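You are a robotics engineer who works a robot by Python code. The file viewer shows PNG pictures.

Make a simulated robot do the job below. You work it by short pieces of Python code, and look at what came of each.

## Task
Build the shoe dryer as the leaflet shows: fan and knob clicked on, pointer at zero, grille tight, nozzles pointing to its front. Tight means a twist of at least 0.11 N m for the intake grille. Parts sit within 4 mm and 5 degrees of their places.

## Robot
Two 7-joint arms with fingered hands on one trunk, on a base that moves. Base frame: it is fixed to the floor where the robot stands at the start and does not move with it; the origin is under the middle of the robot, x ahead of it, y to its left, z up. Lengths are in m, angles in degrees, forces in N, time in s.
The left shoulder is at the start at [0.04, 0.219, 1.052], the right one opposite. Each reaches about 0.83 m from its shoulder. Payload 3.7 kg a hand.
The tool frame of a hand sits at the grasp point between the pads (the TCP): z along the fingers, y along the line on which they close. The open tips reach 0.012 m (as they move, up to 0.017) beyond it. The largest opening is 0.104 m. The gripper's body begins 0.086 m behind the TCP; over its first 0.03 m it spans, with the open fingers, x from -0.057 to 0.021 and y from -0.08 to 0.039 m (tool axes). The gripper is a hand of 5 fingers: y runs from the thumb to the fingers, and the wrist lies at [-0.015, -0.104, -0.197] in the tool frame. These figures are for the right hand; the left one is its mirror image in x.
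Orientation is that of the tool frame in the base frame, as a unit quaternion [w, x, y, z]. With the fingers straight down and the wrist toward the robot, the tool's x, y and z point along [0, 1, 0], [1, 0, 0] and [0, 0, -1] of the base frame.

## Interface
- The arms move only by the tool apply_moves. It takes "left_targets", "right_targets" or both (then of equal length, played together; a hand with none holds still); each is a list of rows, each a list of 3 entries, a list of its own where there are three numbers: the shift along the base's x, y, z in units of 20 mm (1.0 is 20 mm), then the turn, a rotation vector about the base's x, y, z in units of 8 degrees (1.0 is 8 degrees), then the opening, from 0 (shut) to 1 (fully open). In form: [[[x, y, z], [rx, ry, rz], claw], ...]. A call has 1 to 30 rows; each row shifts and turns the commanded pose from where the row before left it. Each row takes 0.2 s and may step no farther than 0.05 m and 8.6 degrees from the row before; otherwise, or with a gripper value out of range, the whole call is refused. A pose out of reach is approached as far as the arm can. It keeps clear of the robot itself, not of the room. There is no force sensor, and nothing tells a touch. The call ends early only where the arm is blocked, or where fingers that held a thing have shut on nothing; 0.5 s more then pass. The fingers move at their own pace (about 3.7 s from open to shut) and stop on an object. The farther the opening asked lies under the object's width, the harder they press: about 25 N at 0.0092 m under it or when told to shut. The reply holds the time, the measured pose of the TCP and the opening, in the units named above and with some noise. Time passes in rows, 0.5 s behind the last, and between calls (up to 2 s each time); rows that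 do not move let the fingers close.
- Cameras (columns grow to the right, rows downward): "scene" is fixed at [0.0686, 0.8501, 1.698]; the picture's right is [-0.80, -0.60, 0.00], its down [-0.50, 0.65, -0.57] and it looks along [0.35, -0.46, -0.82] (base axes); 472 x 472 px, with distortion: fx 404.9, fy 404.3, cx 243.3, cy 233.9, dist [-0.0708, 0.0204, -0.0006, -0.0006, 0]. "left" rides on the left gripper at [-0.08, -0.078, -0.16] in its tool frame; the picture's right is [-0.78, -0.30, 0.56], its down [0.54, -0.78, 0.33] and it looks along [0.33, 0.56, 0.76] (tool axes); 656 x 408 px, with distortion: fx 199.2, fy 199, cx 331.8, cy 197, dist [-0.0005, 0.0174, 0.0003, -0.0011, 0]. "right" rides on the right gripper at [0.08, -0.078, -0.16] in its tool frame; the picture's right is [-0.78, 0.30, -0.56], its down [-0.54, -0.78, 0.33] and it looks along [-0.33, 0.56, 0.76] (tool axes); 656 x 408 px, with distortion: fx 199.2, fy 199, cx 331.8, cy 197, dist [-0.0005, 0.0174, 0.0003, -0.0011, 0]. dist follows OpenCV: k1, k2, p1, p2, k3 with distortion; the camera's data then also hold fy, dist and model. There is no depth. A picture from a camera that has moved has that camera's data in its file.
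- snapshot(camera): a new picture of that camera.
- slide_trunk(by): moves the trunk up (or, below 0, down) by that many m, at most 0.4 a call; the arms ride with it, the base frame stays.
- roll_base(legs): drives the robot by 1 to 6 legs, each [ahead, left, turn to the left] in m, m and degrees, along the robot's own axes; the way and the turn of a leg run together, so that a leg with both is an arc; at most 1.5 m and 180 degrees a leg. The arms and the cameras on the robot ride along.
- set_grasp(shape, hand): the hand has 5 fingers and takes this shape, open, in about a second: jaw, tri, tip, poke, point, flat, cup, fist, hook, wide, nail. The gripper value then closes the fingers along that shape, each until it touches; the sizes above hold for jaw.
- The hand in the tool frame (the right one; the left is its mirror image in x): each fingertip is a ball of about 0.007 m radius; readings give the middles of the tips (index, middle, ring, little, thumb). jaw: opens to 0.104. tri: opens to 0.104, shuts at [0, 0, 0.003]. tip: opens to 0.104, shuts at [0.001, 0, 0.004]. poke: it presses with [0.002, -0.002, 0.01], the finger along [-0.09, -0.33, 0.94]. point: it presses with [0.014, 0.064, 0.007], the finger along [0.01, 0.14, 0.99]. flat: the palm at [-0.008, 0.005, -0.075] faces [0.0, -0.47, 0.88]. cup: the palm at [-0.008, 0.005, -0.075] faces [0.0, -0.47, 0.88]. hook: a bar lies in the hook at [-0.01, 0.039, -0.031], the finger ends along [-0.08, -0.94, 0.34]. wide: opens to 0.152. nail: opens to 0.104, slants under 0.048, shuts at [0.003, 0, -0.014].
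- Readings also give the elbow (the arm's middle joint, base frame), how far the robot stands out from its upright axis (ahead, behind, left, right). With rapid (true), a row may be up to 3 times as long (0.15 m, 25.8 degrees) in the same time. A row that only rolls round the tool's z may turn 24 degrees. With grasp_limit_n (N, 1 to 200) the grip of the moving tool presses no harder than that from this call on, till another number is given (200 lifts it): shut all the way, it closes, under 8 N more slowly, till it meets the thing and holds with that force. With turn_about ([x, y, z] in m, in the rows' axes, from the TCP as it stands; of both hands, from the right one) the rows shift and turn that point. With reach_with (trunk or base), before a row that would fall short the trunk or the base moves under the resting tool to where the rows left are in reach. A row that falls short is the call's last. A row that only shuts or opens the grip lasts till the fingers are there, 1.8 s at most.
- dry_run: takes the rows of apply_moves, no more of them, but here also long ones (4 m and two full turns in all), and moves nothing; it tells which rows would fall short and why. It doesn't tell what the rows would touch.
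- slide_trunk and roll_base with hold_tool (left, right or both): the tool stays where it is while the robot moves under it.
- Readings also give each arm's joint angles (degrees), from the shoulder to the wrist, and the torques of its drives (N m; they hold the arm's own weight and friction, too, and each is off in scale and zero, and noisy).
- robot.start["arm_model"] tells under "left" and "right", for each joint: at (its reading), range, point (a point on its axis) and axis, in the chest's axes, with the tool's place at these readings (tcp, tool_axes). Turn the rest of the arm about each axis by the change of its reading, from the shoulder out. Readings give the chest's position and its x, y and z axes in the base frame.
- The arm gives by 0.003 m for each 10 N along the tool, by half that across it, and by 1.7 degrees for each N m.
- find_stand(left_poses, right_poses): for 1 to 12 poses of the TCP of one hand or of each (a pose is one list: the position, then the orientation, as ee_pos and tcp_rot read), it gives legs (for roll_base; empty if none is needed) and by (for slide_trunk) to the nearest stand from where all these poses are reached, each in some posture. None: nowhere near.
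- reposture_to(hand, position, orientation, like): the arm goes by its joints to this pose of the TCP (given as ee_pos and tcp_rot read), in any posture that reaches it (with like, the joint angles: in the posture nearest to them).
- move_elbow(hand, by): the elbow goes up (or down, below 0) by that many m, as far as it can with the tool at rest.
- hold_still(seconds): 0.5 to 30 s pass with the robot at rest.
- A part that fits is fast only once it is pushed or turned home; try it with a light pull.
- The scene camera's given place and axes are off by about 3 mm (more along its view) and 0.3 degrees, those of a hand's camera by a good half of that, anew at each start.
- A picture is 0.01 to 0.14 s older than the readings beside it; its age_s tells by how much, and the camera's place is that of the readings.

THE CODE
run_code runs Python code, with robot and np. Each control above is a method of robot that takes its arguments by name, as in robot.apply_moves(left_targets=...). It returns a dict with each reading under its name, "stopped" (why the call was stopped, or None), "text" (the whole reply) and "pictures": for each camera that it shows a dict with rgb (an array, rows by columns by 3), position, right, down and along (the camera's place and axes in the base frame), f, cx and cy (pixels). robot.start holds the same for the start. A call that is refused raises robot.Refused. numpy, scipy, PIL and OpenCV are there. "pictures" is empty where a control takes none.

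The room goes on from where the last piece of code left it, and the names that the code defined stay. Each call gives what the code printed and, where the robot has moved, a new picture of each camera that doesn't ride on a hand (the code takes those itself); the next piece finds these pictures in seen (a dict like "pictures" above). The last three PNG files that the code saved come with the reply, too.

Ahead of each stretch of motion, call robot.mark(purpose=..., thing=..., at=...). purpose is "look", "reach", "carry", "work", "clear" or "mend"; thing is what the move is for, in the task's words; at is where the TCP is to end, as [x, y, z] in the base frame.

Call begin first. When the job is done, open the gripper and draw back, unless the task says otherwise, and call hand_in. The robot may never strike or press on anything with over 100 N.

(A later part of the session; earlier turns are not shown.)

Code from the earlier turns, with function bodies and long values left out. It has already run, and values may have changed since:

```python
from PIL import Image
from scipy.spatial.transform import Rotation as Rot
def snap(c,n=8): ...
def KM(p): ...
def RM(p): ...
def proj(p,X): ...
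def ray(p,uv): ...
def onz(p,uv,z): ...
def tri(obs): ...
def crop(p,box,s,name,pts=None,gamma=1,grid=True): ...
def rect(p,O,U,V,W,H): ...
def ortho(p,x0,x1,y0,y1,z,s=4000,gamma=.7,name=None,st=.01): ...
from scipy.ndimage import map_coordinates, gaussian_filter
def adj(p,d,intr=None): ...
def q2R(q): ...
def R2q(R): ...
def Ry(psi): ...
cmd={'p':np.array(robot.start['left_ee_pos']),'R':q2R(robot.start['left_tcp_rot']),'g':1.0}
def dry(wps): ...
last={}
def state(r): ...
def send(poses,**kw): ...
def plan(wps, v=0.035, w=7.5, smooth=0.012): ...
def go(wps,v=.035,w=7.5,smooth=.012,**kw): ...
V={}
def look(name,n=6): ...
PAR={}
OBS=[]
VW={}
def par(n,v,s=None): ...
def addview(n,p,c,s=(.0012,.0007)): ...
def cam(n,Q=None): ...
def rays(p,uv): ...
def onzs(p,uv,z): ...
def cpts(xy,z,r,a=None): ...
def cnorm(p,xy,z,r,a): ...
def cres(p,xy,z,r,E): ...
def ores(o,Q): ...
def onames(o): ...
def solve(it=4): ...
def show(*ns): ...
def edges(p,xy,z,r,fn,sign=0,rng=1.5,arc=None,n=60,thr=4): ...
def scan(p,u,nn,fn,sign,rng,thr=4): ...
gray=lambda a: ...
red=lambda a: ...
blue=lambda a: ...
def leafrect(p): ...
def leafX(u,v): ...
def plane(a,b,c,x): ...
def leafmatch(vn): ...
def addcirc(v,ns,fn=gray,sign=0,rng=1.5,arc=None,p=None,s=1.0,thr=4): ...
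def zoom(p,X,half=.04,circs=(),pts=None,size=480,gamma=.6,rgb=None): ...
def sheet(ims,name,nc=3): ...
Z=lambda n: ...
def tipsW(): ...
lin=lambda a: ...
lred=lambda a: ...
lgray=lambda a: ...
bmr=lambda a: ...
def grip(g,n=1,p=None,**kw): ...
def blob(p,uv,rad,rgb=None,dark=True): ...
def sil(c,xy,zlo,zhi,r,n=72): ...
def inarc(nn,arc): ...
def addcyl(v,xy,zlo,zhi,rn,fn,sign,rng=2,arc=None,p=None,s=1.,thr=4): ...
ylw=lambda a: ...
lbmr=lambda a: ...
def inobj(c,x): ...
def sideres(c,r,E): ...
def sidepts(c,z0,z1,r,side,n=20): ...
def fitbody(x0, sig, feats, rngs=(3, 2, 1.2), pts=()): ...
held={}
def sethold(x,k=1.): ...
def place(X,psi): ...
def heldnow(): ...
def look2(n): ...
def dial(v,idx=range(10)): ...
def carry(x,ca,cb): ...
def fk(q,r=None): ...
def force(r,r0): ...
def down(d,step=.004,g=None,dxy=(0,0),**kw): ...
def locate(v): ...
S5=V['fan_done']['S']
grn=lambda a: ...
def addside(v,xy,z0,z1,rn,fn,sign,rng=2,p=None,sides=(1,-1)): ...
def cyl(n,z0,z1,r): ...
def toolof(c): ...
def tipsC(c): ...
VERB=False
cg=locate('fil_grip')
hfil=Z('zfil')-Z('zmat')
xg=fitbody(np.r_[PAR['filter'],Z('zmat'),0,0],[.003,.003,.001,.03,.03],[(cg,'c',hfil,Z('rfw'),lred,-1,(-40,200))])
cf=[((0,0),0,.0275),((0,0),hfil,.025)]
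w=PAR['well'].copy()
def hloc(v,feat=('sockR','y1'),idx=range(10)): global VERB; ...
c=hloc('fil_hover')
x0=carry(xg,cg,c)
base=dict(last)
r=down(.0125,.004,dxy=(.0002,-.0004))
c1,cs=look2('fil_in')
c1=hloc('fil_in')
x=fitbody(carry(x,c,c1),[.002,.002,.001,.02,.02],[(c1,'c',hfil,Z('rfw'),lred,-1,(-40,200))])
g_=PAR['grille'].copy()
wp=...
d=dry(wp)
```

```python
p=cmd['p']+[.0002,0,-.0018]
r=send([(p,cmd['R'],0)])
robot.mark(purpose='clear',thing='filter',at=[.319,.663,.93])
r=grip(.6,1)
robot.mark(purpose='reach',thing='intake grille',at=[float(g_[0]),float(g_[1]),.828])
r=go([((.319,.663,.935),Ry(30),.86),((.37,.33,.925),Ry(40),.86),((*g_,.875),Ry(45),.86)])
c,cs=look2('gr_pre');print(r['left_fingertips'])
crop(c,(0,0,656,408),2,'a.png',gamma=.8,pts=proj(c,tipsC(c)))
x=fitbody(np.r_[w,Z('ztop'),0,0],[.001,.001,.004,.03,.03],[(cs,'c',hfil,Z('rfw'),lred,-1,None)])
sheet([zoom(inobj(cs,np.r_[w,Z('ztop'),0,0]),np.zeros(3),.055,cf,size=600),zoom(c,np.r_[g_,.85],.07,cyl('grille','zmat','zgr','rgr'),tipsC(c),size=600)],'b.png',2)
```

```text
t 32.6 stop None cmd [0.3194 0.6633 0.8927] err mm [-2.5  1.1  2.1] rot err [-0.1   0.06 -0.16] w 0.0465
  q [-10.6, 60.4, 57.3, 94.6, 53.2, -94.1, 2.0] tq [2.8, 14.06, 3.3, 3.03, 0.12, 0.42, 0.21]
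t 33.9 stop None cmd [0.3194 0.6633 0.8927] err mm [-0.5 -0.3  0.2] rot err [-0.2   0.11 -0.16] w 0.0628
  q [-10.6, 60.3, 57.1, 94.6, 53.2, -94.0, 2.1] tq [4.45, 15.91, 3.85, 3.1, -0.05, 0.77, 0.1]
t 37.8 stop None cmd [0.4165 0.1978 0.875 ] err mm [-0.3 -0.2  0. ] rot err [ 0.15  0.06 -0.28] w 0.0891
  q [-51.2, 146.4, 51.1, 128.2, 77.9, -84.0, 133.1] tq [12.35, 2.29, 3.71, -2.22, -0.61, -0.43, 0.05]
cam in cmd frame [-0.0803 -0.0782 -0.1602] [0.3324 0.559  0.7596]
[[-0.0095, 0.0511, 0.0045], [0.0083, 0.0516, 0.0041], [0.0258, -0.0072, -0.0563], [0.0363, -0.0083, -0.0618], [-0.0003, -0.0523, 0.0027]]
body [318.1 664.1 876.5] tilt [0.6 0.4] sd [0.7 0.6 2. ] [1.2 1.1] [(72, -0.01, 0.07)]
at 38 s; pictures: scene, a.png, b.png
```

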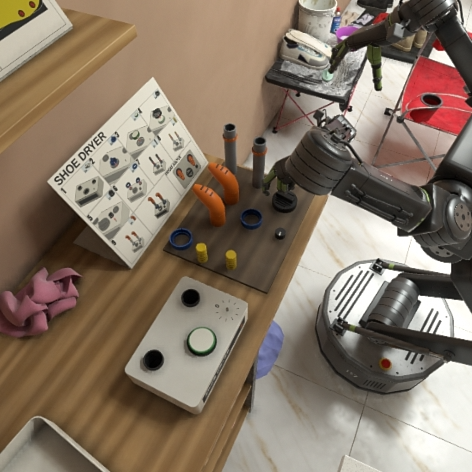

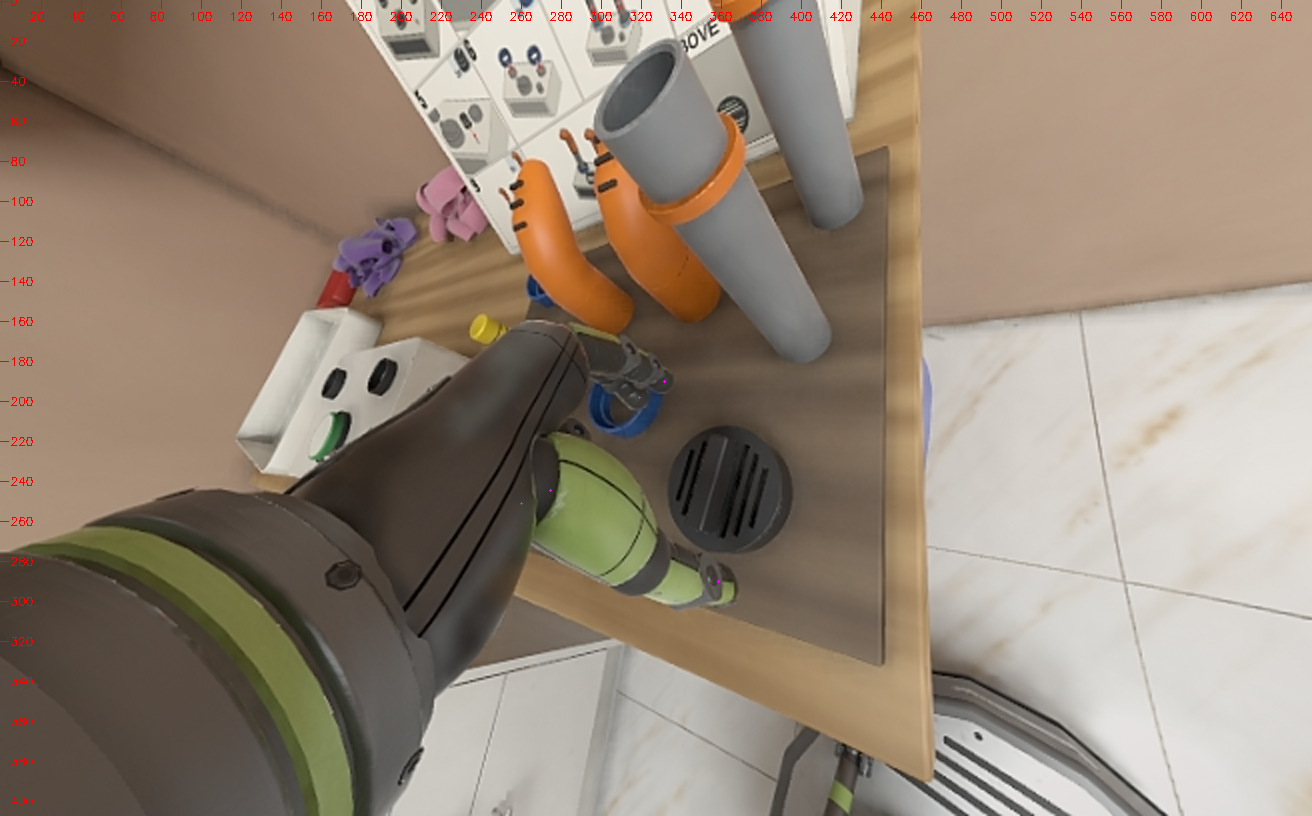

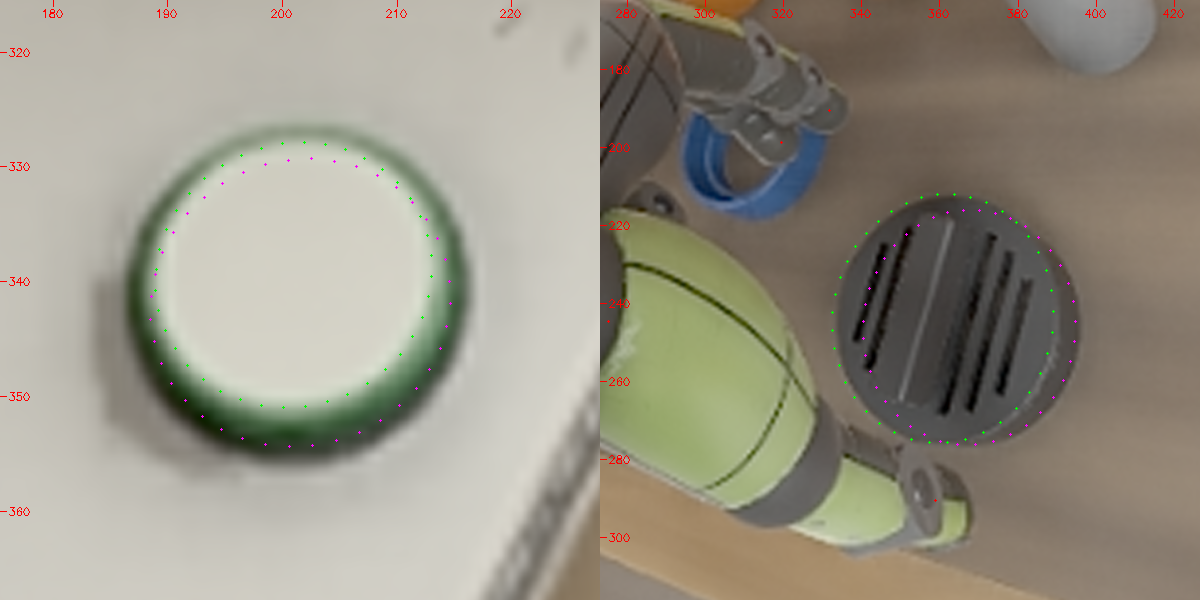

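```python
VERB=False;v='gr_pre';S6=V[v]['S']
leafmatch(v);addcyl(v,'grille','zmat','zgr','rgr',red,1,3,(-80,220));locate(v)
addcyl(v,'sockR','ztop','zsock','rsock',lgray,1,2);addcyl(v,'sockL','ztop','zsock','rsock',lgray,1,2)
OBS[:]=[o for o in OBS if not(o[0]=='pt' and o[2][0] in('t1','t2'))]
# keep the joint fit small
OBS[:]=[o for o in OBS if o[1] not in('L7','L8','L9','L10','L11')]
par('rtin',.014)
for it in range(3):
    VERB=it==2;g=[5,2.5,1.5][it]
    addcyl('gr_pre','grille','zmat','zgr','rgr',red,1,1.5,(-80,220))
    for t in('t1','t2'):
        for v in['L0','L1','L2','fil_pre','gr_pre','S']: addside(v,t,.82,.87,'rtube',bmr,-1,g,p=S5 if v=='S' else None)
        for v in['L0','R0','S']+(['gr_pre'] if t=='t2' and it else []): addcirc(v,(t,'zt','rtin'),lgray,1,min(g,2),p=S5 if v=='S' else None)
    solve(2)
show('mL','mS','grille','rgr','zgr','zmat','t1','t2','zt','rtube','rtin','well','ztop','vgr_pre')
c=cam('gr_pre');print(toolof(c)[0]-cmd['p'])
t=PAR['t2'];tc=[(t,Z('zt'),Z('rtube')),(t,Z('zt'),Z('rtin')),(t,Z('zmat'),Z('rtube')),(t,Z('zt')-.03,.0195),(t,Z('zt')-.036,.0195)]
sheet([zoom(cam(v),np.r_[t,.92],h,tc,size=700) for v,h in[('gr_pre',.07),('L0',.06)]],'a.png',2)
```

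```text
gr_pre leaf [10, 12, 13, 19, 26]
L0 ('t1', 'zt', 'rtin') 60 mean 0.21 sd 0.42
R0 ('t1', 'zt', 'rtin') 58 mean 0.57 sd 0.50
S ('t1', 'zt', 'rtin') 58 mean 0.11 sd 0.22
L0 ('t2', 'zt', 'rtin') 59 mean 0.44 sd 0.61
R0 ('t2', 'zt', 'rtin') 60 mean 0.01 sd 0.51
S ('t2', 'zt', 'rtin') 57 mean 0.13 sd 0.46
cost 510.3 obs 431
L0 ('t1', 'zt', 'rtin') 60 mean -0.03 sd 0.34
R0 ('t1', 'zt', 'rtin') 59 mean 0.40 sd 0.64
S ('t1', 'zt', 'rtin') 57 mean -0.01 sd 0.18
L0 ('t2', 'zt', 'rtin') 56 mean 0.23 sd 0.64
R0 ('t2', 'zt', 'rtin') 60 mean -0.17 sd 0.26
S ('t2', 'zt', 'rtin') 58 mean 0.04 sd 0.51
gr_pre ('t2', 'zt', 'rtin') 37 mean -0.62 sd 0.85
cost 448.5 obs 432
gr_pre ('grille', 'zmat', 'rgr') 26 mean -0.00 sd 0.19
gr_pre ('grille', 'zgr', 'rgr') 35 mean -0.03 sd 0.10
L0 t1 side 40 mean 0.03 sd 0.20
L1 t1 side 39 mean 0.08 sd 0.36
L2 t1 side 22 mean 0.19 sd 0.23
fil_pre t1 side 40 mean 0.13 sd 0.10
gr_pre t1 side 40 mean -0.08 sd 0.22
S t1 side 33 mean -0.07 sd 0.40
L0 ('t1', 'zt', 'rtin') 60 mean -0.02 sd 0.34
R0 ('t1', 'zt', 'rtin') 57 mean 0.32 sd 0.57
S ('t1', 'zt', 'rtin') 58 mean 0.00 sd 0.19
L0 t2 side 33 mean -0.46 sd 0.52
L1 t2 side 35 mean 0.15 sd 0.29
L2 t2 side 22 mean 0.28 sd 0.29
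fil_pre t2 side 40 mean -0.09 sd 0.33
gr_pre t2 side 40 mean -0.01 sd 0.20
S t2 side 38 mean -0.26 sd 0.36
L0 ('t2', 'zt', 'rtin') 59 mean 0.18 sd 0.58
R0 ('t2', 'zt', 'rtin') 60 mean -0.16 sd 0.28
S ('t2', 'zt', 'rtin') 57 mean -0.03 sd 0.39
gr_pre ('t2', 'zt', 'rtin') 36 mean -0.10 sd 0.59
cost 419.7 obs 432
mL [ 0.8 -0.4 -3.4 -1.5 -0.9  1.5] +- [1.2 0.9 1.1 1.  0.8 1.4]
mS [-0.9 -1.7 -1.5 -1.1  0.5 -3.7] +- [2.2 2.2 1.2 1.3 1.5 3.2]
grille [416.8 197.4] +- [0.7 0.7]
rgr [35.5] +- [0.1]
zgr [829.3] +- [1.8]
zmat [810.8] +- [1.8]
t1 [615.  188.7] +- [0.8 0.8]
t2 [518.9 183.7] +- [0.7 0.7]
zt [980.1] +- [1.7]
rtube [16.7] +- [0.1]
rtin [14.4] +- [0.1]
well [318.7 665. ] +- [0.7 0.7]
ztop [876.3] +- [1.8]
vgr_pre [-0.1  0.8 -0.5 -0.  -0.1  0.2] +- [0.8 0.9 0.7 0.6 0.6 0.5]
[ 0.0008  0.001  -0.0005]
at 38 s; pictures: a.png
```

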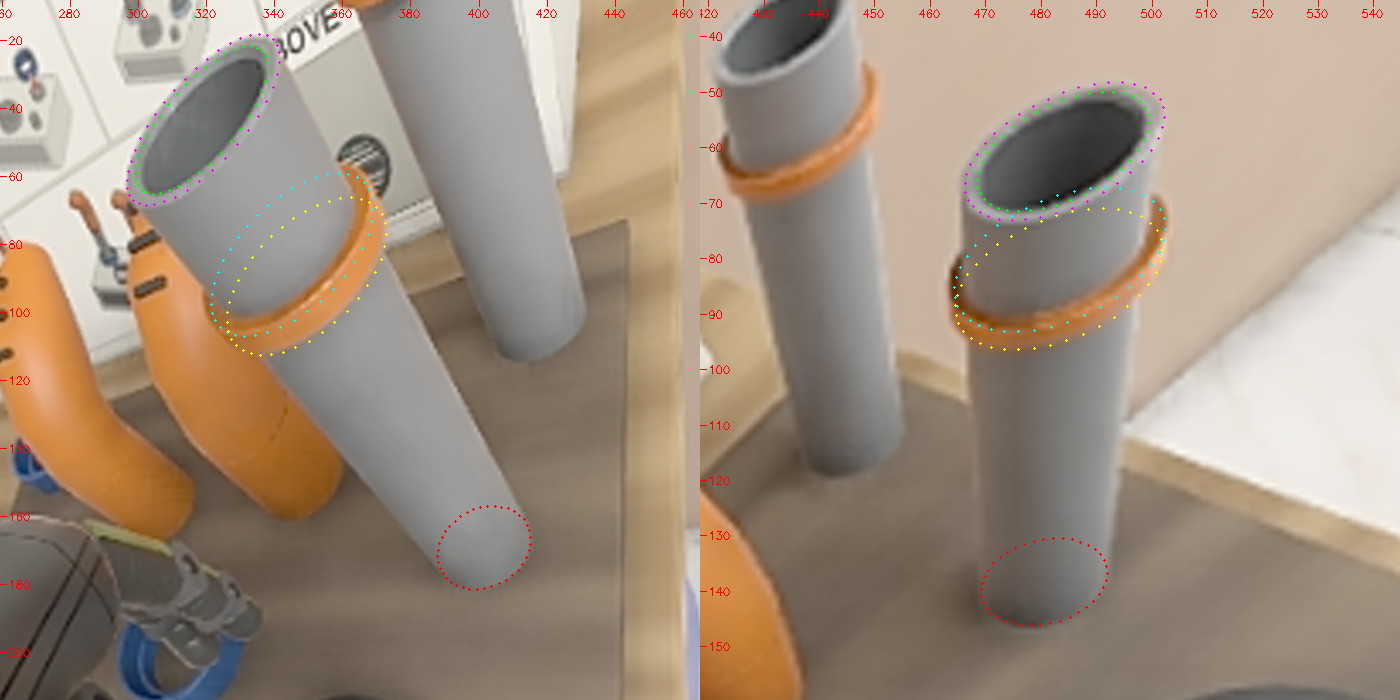

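```python
OBS[:]=[o for o in OBS if 'rtin' not in o[2]];VERB=False;solve(2)
g_=PAR['grille'].copy();c=cam('gr_pre');off=toolof(c)[0]-cmd['p'];print(g_,off)
tgt=np.r_[g_,Z('zmat')+.0165]-off-Ry(45).apply([0,-.001,0])
r=go([(tgt,Ry(45),.8)],v=.014)
r=grip(0,1,grasp_limit_n=9);print(r['left_fingertips'])
cg,cs=look2('gr_grip');v='gr_grip'
leafmatch(v)
for t in('t1','t2'): addside(v,t,.82,.89,'rtube',bmr,-1,3);addcyl(v,t,'zmat','zmat','rtube',bmr,-1,3,(-130,0))
cg=locate(v);print(toolof(cg)[0]-cmd['p'])
hg=Z('zgr')-Z('zmat');rg=Z('rgr')
xg=fitbody(np.r_[g_,Z('zmat'),0,0],[.003,.003,.0007,.015,.015],[(cg,'far',hg,rg,red,1,(50,170)),(cg,'near',0,rg,red,1,(-50,80))])
cgr=[((0,0),0,rg),((0,0),hg,rg)]
sheet([zoom(inobj(c,xg),np.zeros(3),.06,cgr,size=600) for c in (cg,cs)],'b.png',2)
w=PAR['well'].copy()
wp=[((*g_,.92),Ry(45)),((.36,.36,.94),Ry(70)),((.34,.5,.94),Ry(120)),((*w,.93),Ry(170)),((*w,.895),Ry(170))]+[((*w,.895),Ry(a)) for a in range(140,-71,-30)]
print(dry(wp)['text'])
```

```text
cost 368.8 obs 425
[0.4168 0.1974] [ 0.0008  0.001  -0.0004]
t 39.1 stop None cmd [0.4168 0.1971 0.8276] err mm [-0.8 -0.9  0.9] rot err [0.04 0.11 0.08] w 0.0822
  q [-60.1, 146.7, 50.6, 127.9, 69.9, -84.5, 138.2] tq [11.98, 2.23, 3.77, -1.54, -0.52, -0.49, 0.12]
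t 40.6 stop None cmd [0.4168 0.1971 0.8276] err mm [-0.6 -0.8  1. ] rot err [0.04 0.11 0.08] w 0.0649
  q [-60.1, 146.7, 50.6, 127.9, 69.9, -84.5, 138.2] tq [12.32, 2.72, 3.94, -1.38, -0.55, -0.59, 0.16]
[[-0.008, 0.0396, 0.0043], [0.009, 0.0385, 0.0036], [0.0253, -0.0071, -0.0601], [0.0356, -0.0082, -0.0642], [0.0, -0.0386, 0.0029]]
cam in cmd frame [-0.0799 -0.0767 -0.1607] [0.3337 0.555  0.762 ]
gr_grip leaf [26]
[ 0.001   0.0014 -0.0006]
body [417.9 198.5 810.8] tilt [0.1 0.2] sd [0.2 0.4 0.5] [0.6 0.7] [(24, 0.04, 0.25), (21, -0.09, 0.36)]
every row is in reach
left fingertips at the last pose, as now bent (base frame): [[0.324, 0.624, 0.891], [0.34, 0.631, 0.891], [0.34, 0.68, 0.955], [0.35, 0.684, 0.96], [0.305, 0.701, 0.892]]
at 41 s; pictures: scene, b.png
```

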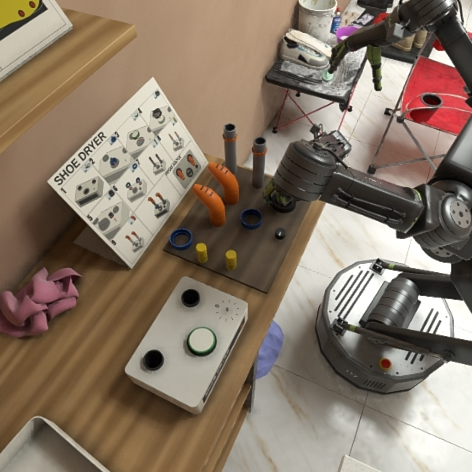

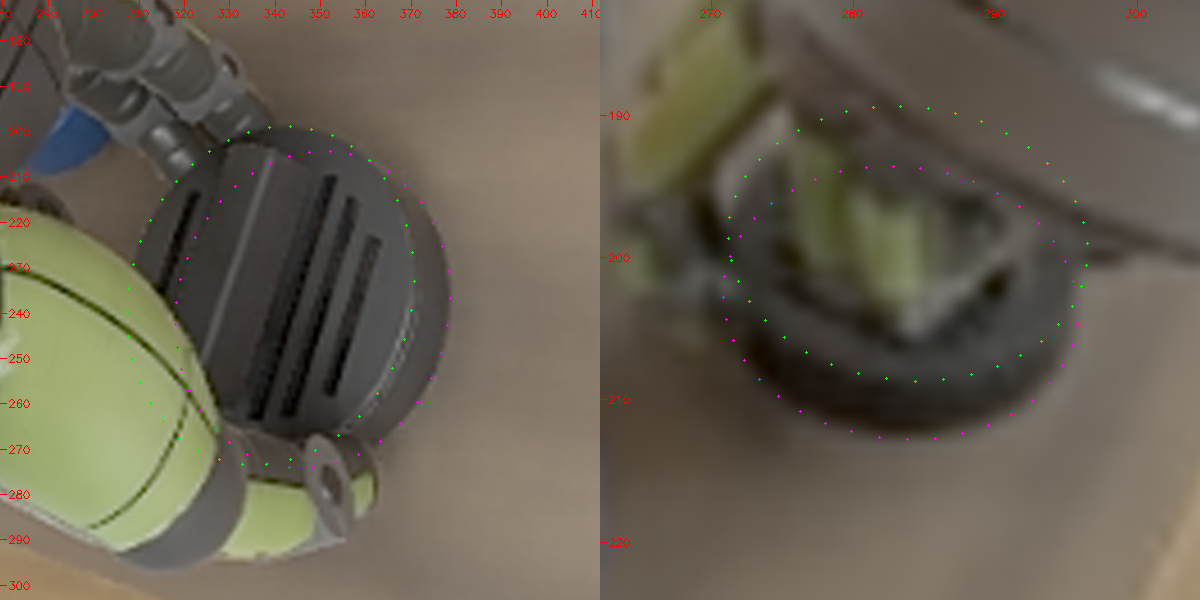

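```python
def sethold2(x,c,k=1.):
    p,R=toolof(c);held['p']=R.inv().apply(x[:3]-p);held['a']=cmd['R'].inv().apply(Rot.from_rotvec([x[3]*k,x[4]*k,0]).apply([0,0,1]));print('held',held)
sethold2(xg,cg,0)
robot.mark(purpose='carry',thing='intake grille',at=[float(w[0]),float(w[1]),.9])
r=go([((*cmd['p'][:2],.90),Ry(45),0),((.36,.36,.94),Ry(70),0),((.34,.5,.945),Ry(120),0),(*place(np.r_[w,.922],168),0),(*place(np.r_[w,.899],170),0)],w=8)
c,cs=look2('gr_hover');print(r['left_elbow'])
crop(c,(0,0,656,408),2,'a.png',gamma=.8)
x0=carry(xg,cg,c);print(x0)
sheet([zoom(inobj(k,x0),np.zeros(3),.06,cgr,size=600) for k in (c,cs)],'b.png',2)
```

```text
held {'p': array([-0.0001,  0.0001,  0.0162]), 'a': array([ 0.,  0., -1.])}
t 45.5 stop None cmd [0.3188 0.6649 0.9152] err mm [-0.1 -0.4 -1. ] rot err [0.   0.   0.02] w 0.0649
  q [-40.7, 124.4, 2.8, 54.1, 114.5, -104.6, 141.7] tq [10.29, 11.48, 1.65, -3.5, -0.54, -0.53, 0.17]
cam in cmd frame [-0.0798 -0.0784 -0.1612] [0.3353 0.5541 0.7619]
[0.1714, 0.4801, 1.1772]
[ 0.3189  0.664   0.8991 -0.0045 -0.001 ]
at 46 s; pictures: scene, a.png, b.png
```

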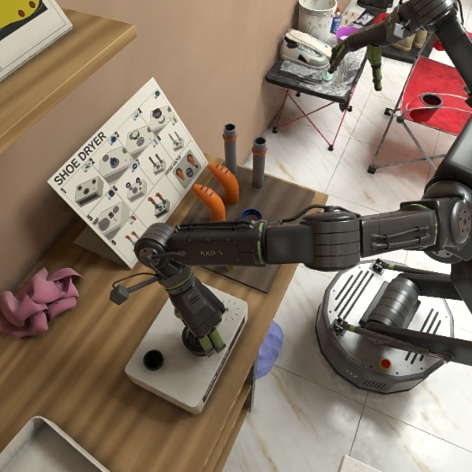

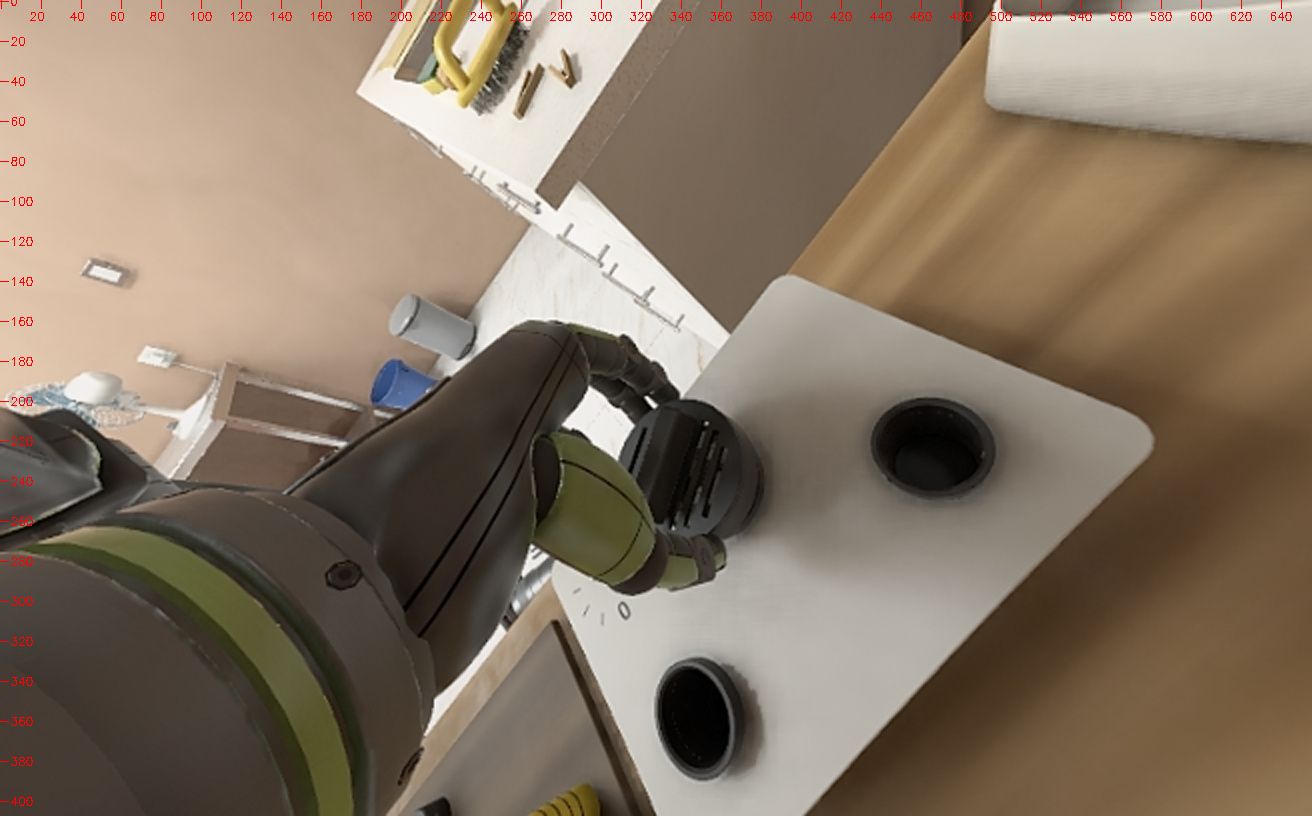

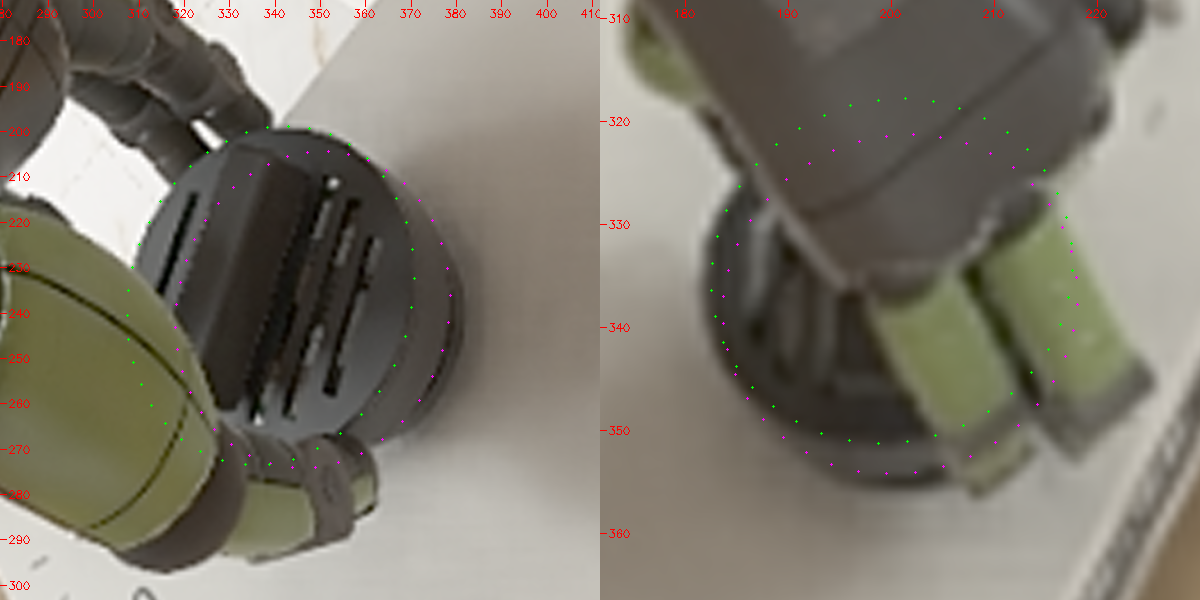

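```python
c=hloc('gr_hover',('sockR','sockL'),[0,1,2]);solve(3)
show('mL','mS','well','ztop','zmat','sockL','sockR','vgr_hover');w=PAR['well'].copy()
cg=cam('gr_grip');c=cam('gr_hover');cs=cam('S');cs['rgb']=V['gr_hover']['S']['rgb']
xg=fitbody(np.r_[g_,Z('zmat'),0,0],[.003,.003,.0007,.015,.015],[(cg,'far',hg,rg,red,1,(50,170)),(cg,'near',0,rg,red,1,(-50,80))])
x0=carry(xg,cg,c);print(x0,toolof(c)[0]-cmd['p'])
x=fitbody(x0,[.001,.001,.0007,.01,.01],[(c,'far',hg,rg,lgray,1,[(50,90),(135,165)]),(c,'near',0,rg,lgray,1,(25,80)),(cs,'far',hg,rg,lgray,1,(150,230)),(cs,'near',0,rg,lgray,1,(150,230))],rngs=(1.5,1.2))
print('to well',(w-x[:2])*1000)
sheet([zoom(inobj(k,x),np.zeros(3),.06,cgr,size=500) for k in (c,cs)]+[zoom(c,np.r_[PAR['sockL'],.88],.028,[(PAR['sockL'],Z('zsock'),.0175),(PAR['sockL'],.84,.0175)],gamma=.4,size=500)],'b.png',3)
for n in V:
    if n in VW and any(o[1]==n for o in OBS):
        p,R=toolof(cam(n));print(n,np.round((p-V[n]['cp'])*1000,1),np.round((R*V[n]['cR'].inv()).as_rotvec(degrees=True),2))
```

```text
gr_hover dial 3 [-1.7205  0.2221]
gr_hover dial 3 [-0.0199  0.1148]
gr_hover tool-cmd [ 1.1  1.  -0.3] rms [0.09, 0.12, 0.02, 0.09, 0.16, 0.43, 0.16]
cost 401.6 obs 435
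mL [ 1.1 -0.5 -3.5 -1.1 -1.   1. ] +- [1.1 1.  1.  1.  0.7 1.4]
mS [-1.1 -1.7 -1.6 -0.4 -0.1 -2.8] +- [2.2 2.3 1.2 1.3 1.6 3.2]
well [318.6 664.1] +- [0.4 0.4]
ztop [876.6] +- [1.8]
zmat [811.1] +- [1.8]
sockL [370.9 755. ] +- [0.4 0.5]
sockR [403.4 602.5] +- [0.4 0.4]
vgr_hover [-0.3 -0.6 -0.2  0.6 -0.   0. ] +- [1.1 1.1 1.  0.5 0.6 0.5]
body [417.6 198.1 811.1] tilt [0.  0.2] sd [0.2 0.4 0.5] [0.6 0.7] [(24, 0.04, 0.25), (21, -0.09, 0.36)]
[ 0.3196  0.665   0.8989 -0.0038 -0.002 ] [ 0.0008  0.0001 -0.0001]
body [319.9 665.  899.3] tilt [-0.5 -0.2] sd [0.3 0.2 0.4] [0.6 0.5] [(12, 0.05, 0.14), (6, -0.1, 0.04), (10, 0.15, 0.1), (5, -0.5, 0.27)]
to well [-1.3337 -0.9044]
L5 [1.8 1.1 0.6] [ 0.17  0.15 -0.12]
L6 [1.  0.9 0.6] [ 0.03  0.28 -0.08]
fan_done [ 1.1  0.8 -0.2] [0.13 0.37 0.04]
fil_pre [ 0.5 -0.2 -1.6] [ 0.02  0.3  -0.09]
fil_grip [ 0.9  0.1 -0. ] [-0.02  0.18 -0.05]
fil_hover [ 0.6  1.9 -0.9] [-0.22  0.25 -0.16]
fil_in [ 0.5  1.6 -0.3] [-0.14  0.2  -0.25]
gr_pre [ 0.5  0.5 -0. ] [ 0.16  0.17 -0.37]
gr_grip [ 0.8  0.9 -0.3] [-0.08  0.15 -0.02]
gr_hover [ 0.8  0.1 -0.1] [-0.13 -0.19 -0.02]
at 46 s; pictures: b.png
```

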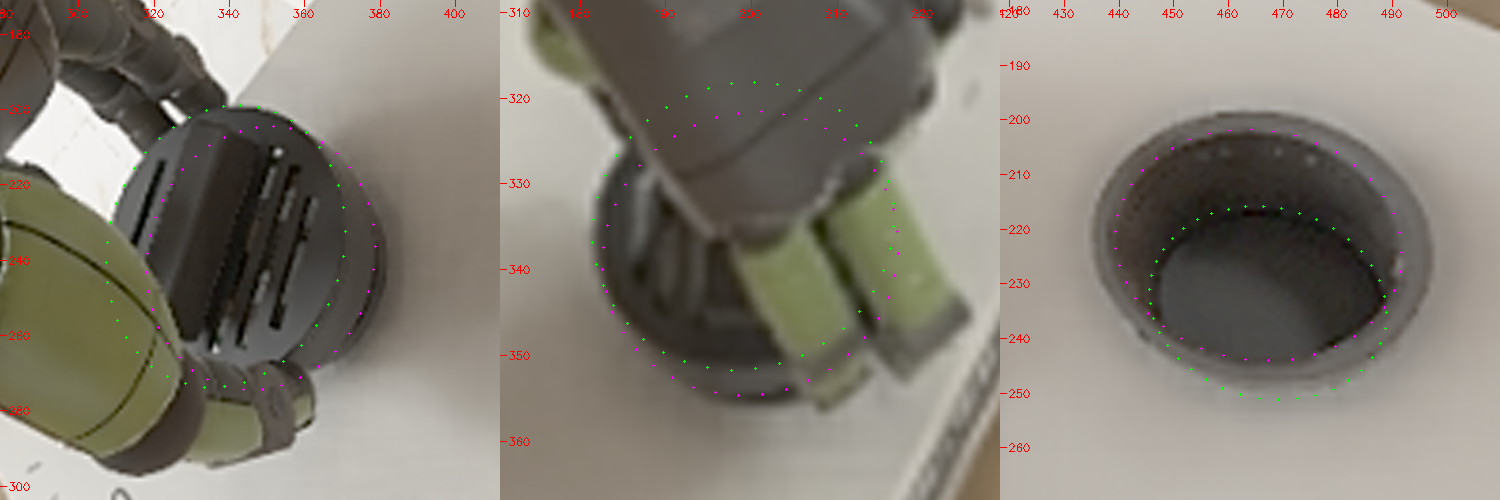

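```python
base=dict(last);xh=x.copy();ch=c
p=cmd['p'].copy()
r=send([(p+[-.0012,-.0009,-d],cmd['R'],0) for d in(.004,.009,.013,.016,.018)]);force(r,base)
c1,cs=look2('gr_on');c1=hloc('gr_on',('sockR','sockL'),[0,1]);x1=carry(xh,ch,c1);print(x1)
sheet([zoom(inobj(k,x1),np.zeros(3),.06,cgr,size=600) for k in (c1,cs)],'b.png',2)
```

```text
t 47.1 stop None cmd [0.3176 0.664  0.8972] err mm [ 0.5 -0.5  1.3] rot err [ 0.09  0.07 -0.14] w 0.0648
  q [-41.7, 123.4, 2.9, 55.9, 114.3, -102.7, 143.3] tq [9.96, 11.78, 2.2, -3.85, -0.34, -0.82, 0.1]
  force on hand [ 0.1  1.3 -1.6] Nm [ 0.05  0.01 -0.01]
cam in cmd frame [-0.0798 -0.079  -0.1623] [0.3323 0.5572 0.7611]
gr_on dial 2 [-0.4392  0.1225]
gr_on dial 2 [0.0215 0.0352]
gr_on tool-cmd [ 0.6 -0.1  0.6] rms [0.18, 0.13, 0.13, 0.13, 0.29, 0.15]
[ 0.3185  0.664   0.8819 -0.005  -0.0002]
at 47 s; pictures: scene, b.png
```

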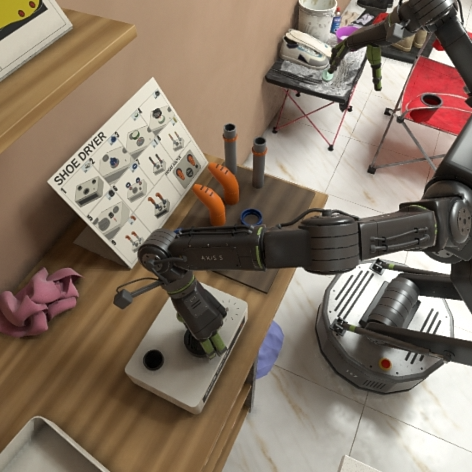

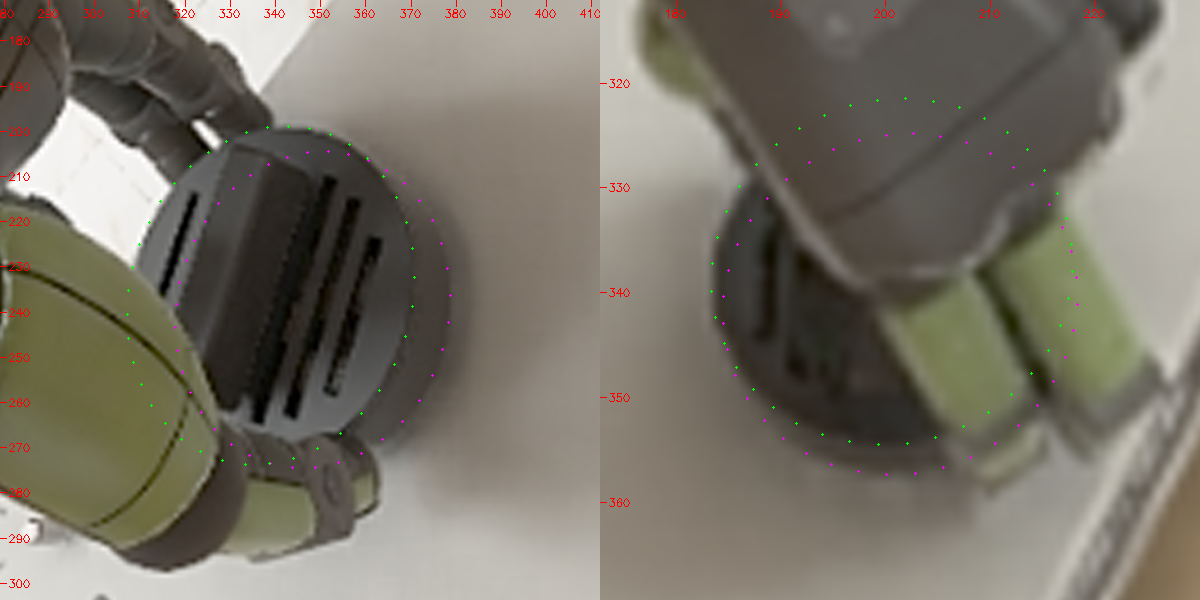

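```python
base=dict(last)
r=down(.003,.003);force(r,base)
c1,cs=look2('gr_on2');c1=hloc('gr_on2',('sockR','sockL'),[0,1]);x1=carry(xh,ch,c1);print(x1)
sheet([zoom(inobj(k,x1),np.zeros(3),.06,cgr,size=600) for k in (c1,cs)],'b.png',2)
```

```text
t 47.6 stop None cmd [0.3176 0.664  0.8942] err mm [ 1.7 -0.6  2.6] rot err [0.25 0.06 0.02] w 0.0649
  q [-41.8, 123.4, 2.9, 56.0, 114.2, -102.5, 143.4] tq [7.95, 9.64, 1.94, -3.07, 0.02, -0.5, 0.04]
  force on hand [ 0.4 -0.   5.4] Nm [ 0.01 -0.    0.  ]
cam in cmd frame [-0.08   -0.0794 -0.1633] [0.3306 0.5566 0.7622]
gr_on2 dial 2 [0.8469 0.7947]
gr_on2 dial 2 [-0.1892  0.272 ]
gr_on2 tool-cmd [ 0.3 -0.1  2.7] rms [0.07, 0.46, 0.16, 0.2, 0.28, 0.14]
[ 0.3182  0.6639  0.881  -0.0038 -0.0015]
at 48 s; pictures: scene, b.png
```

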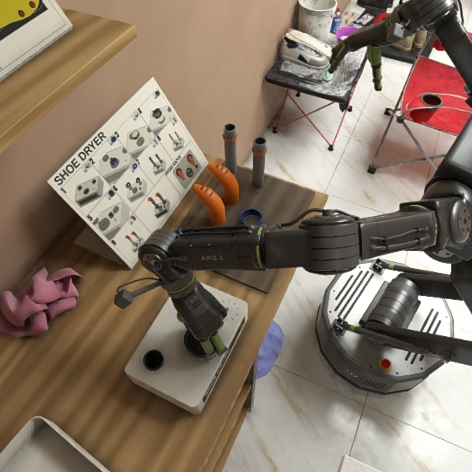

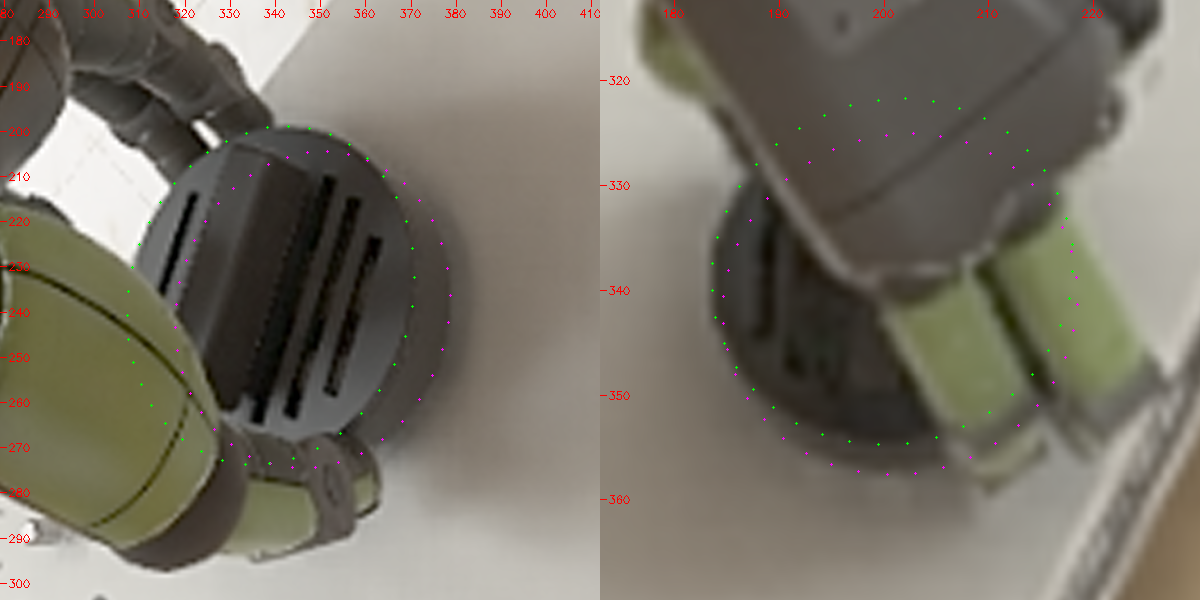

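```python
def slotang(c,x):
    # direction of the slots on the grille's top, base frame, mod 180
    gx,gy=np.meshgrid(np.arange(-.03,.03,.0005),np.arange(-.03,.03,.0005));X=np.c_[x[0]+gx.ravel(),x[1]+gy.ravel(),np.full(gx.size,x[2]+hg)]
    u=proj(c,X);v=map_coordinates(np.log(gray(c['rgb'])+5),[u[:,1],u[:,0]],order=1).reshape(gx.shape);v=gaussian_filter(v,1)
    ok=((u[:,0]-336+(u[:,1]-240)*.33)>0).reshape(gx.shape)&(np.hypot(gx,gy)<.024)
    dy,dx=np.gradient(v);z=np.sum(((dx+1j*dy)**2)[ok]);return (np.degrees(np.angle(z))/2+90)%180
def yawof(R): y=R.apply([0,1,0]);return np.degrees(np.arctan2(y[1],y[0]))
def slip(c): 
    p,R=toolof(c);return (slotang(c,carry(xh,ch,c))-yawof(R)+90)%180-90
def sockmove(cs):
    return fitbody(np.r_[PAR['sockL'],Z('ztop'),0,0],[.01,.01,1e-5,1e-5,1e-5],[(cs,'near',0,Z('rsock'),lgray,1,None),(cs,'far',Z('zsock')-Z('ztop'),Z('rsock'),lgray,1,None)])[:2]-PAR['sockL']
s0=slip(c1);print('slots vs hand',s0,sockmove(cs))
def axis(psi): return np.array([.3178,np.interp(psi,[30,170],[.6632,.664])])
def turn(a0,a1,dz,step=12,**kw):
    n=int(np.ceil(abs(a1-a0)/step));z=cmd['p'][2];pp=cmd['p'].copy();e=np.r_[axis(a1),z-dz]
    return send([(pp+(e-pp)*(i+1)/n,Ry(a0+(a1-a0)*(i+1)/n),cmd['g']) for i in range(n)],**kw)
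robot.mark(purpose='work',thing='intake grille',at=[.3178,.6635,.892])
psi=170
for a in (110,50):
    r=turn(psi,a,.0005,step=8.5);psi=a
    c1,cs=look2('gr_t%d'%a);sl=slip(c1)-s0;sm=sockmove(cs);print('slip',sl,'housing',sm*1000,'grille',carry(xh,ch,c1))
    if abs(sl)>3 or np.linalg.norm(sm)>.002 or r['stopped']: break
crop(c1,(0,0,656,408),2,'a.png',gamma=.7);
```

```text
body [371.  755.1 876.6] tilt [-0. -0.] sd [0.2 0.2 0. ] [0. 0.] [(34, 0.06, 0.07), (38, 0.07, 0.1)]
slots vs hand -42.75612207346538 [0.0001 0.    ]
t 49.6 stop None cmd [0.3178 0.6637 0.8937] err mm [ 0.9 -0.2  2.4] rot err [ 0.27 -0.19  0.39] w 0.0634
  q [-4.5, 119.3, -19.9, 92.0, 83.7, -78.6, 113.4] tq [5.38, 13.08, 3.43, -1.58, 0.01, -0.21, 0.02]
cam in cmd frame [-0.0815 -0.0782 -0.1641] [0.3334 0.557  0.7606]
body [371.  755.1 876.6] tilt [-0. -0.] sd [0.2 0.2 0. ] [0. 0.] [(34, 0.06, 0.07), (38, 0.07, 0.1)]
slip -0.9225681611806351 housing [0.0743 0.0087] grille [ 0.3197  0.6642  0.8811 -0.0002  0.003 ]
t 51.5 stop None cmd [0.3178 0.6633 0.8932] err mm [-0.6 -0.8  1.7] rot err [ 0.38 -0.63  0.23] w 0.0634
  q [25.8, 123.0, -51.1, 100.3, 85.1, -38.3, 54.0] tq [1.71, 12.34, 2.67, -2.72, -0.25, -0.21, -0.05]
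cam in cmd frame [-0.0805 -0.0778 -0.1625] [0.3309 0.5651 0.7558]
body [370.9 755.1 876.6] tilt [-0. -0.] sd [0.2 0.2 0. ] [0. 0.] [(34, 0.07, 0.09), (38, 0.09, 0.1)]
slip 1.1665063565062752 housing [0.0429 0.0211] grille [ 0.3203  0.6642  0.8797  0.0092 -0.0038]
at 52 s; pictures: scene, a.png
```

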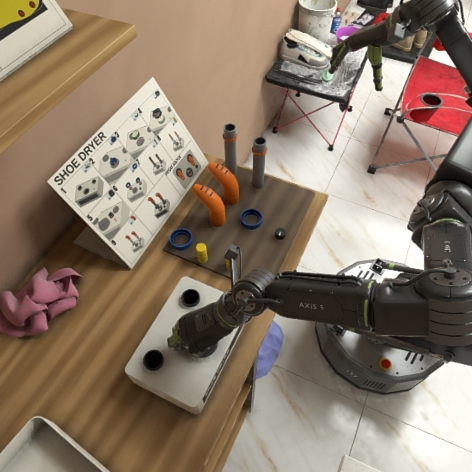

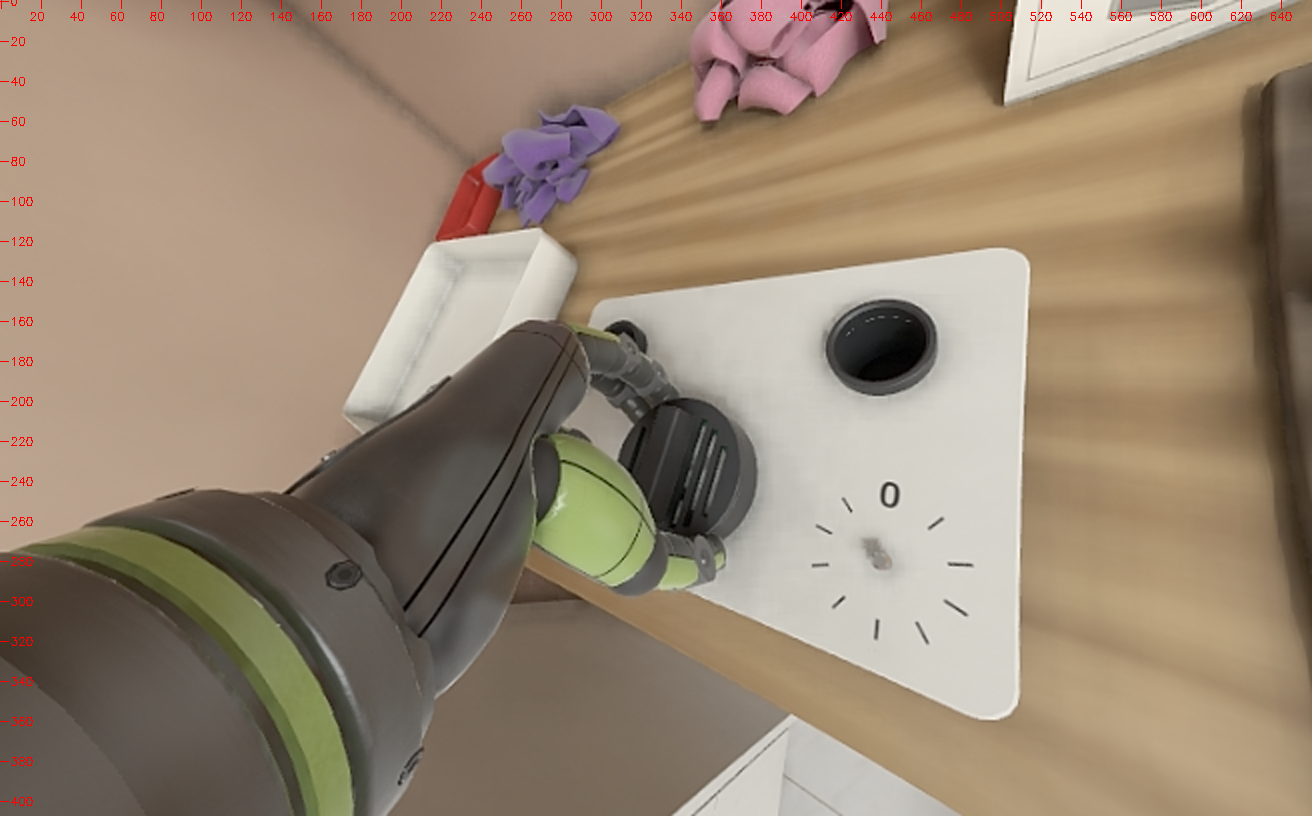

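```python
def grpose(v,idx=range(10),feat=('sockR',)):
    c=hloc(v,feat,idx);x=carry(xh,ch,c);print('hand',x)
    return fitbody(np.r_[w,x[2],0,0],[.0005,.0005,.003,.005,.005],[(c,'far',hg,rg,lgray,1,[(50,90),(140,165)]),(c,'near',0,rg,lgray,1,(-40,80))],rngs=(2,1.2))
grpose('gr_t50');print(last['left_elbow'])
print(dry([(cmd['p'],Ry(a)) for a in range(40,-91,-10)])['text'])
Image.fromarray(np.hstack([crop(V[n]['L'],(295,180,395,290),5,None,gamma=.55) for n in ('gr_on2','gr_t110','gr_t50')])).save('a.png')
crop(V['gr_t110']['L'],(0,0,656,408),2,'b.png',gamma=.7);
```

```text
gr_t50 dial 10 [ 1.3205 -2.0298]
gr_t50 dial 10 [-0.0193  0.0217]
gr_t50 tool-cmd [0.6 1.3 2.3] rms [0.04, 0.04, 0.14, 0.07, 0.07, 0.05, 0.16, 0.07, 0.04, 0.06, 0.11, 0.11]
hand [ 0.3185  0.6646  0.8796  0.0094 -0.0033]
body [318.7 664.  881.1] tilt [0.1 0. ] sd [0.2 0.3 0.6] [0.3 0.3] [(13, 0.03, 0.1), (19, 0.01, 0.18)]
[-0.018, 0.4942, 1.2015]
left hand would fall short: row 13, 14 (row 13: joint 6 at its end (1 is at the shoulder); short by 0.0 m and 4.0 degrees; no clear posture reaches the last pose from here; it does with the base 0.071 m ahead and 0.071 to the left; it does with the tool turned by [30.0, 0.0, 0.0] degrees about the base axes; with reach_with the robot looks for a place from which the rows are in reach)
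left fingertips at the last pose, as now bent (base frame): [[0.309, 0.623, 0.889], [0.327, 0.624, 0.89], [0.342, 0.668, 0.958], [0.354, 0.669, 0.963], [0.317, 0.702, 0.89]]
at 52 s; pictures: scene, a.png, b.png
```

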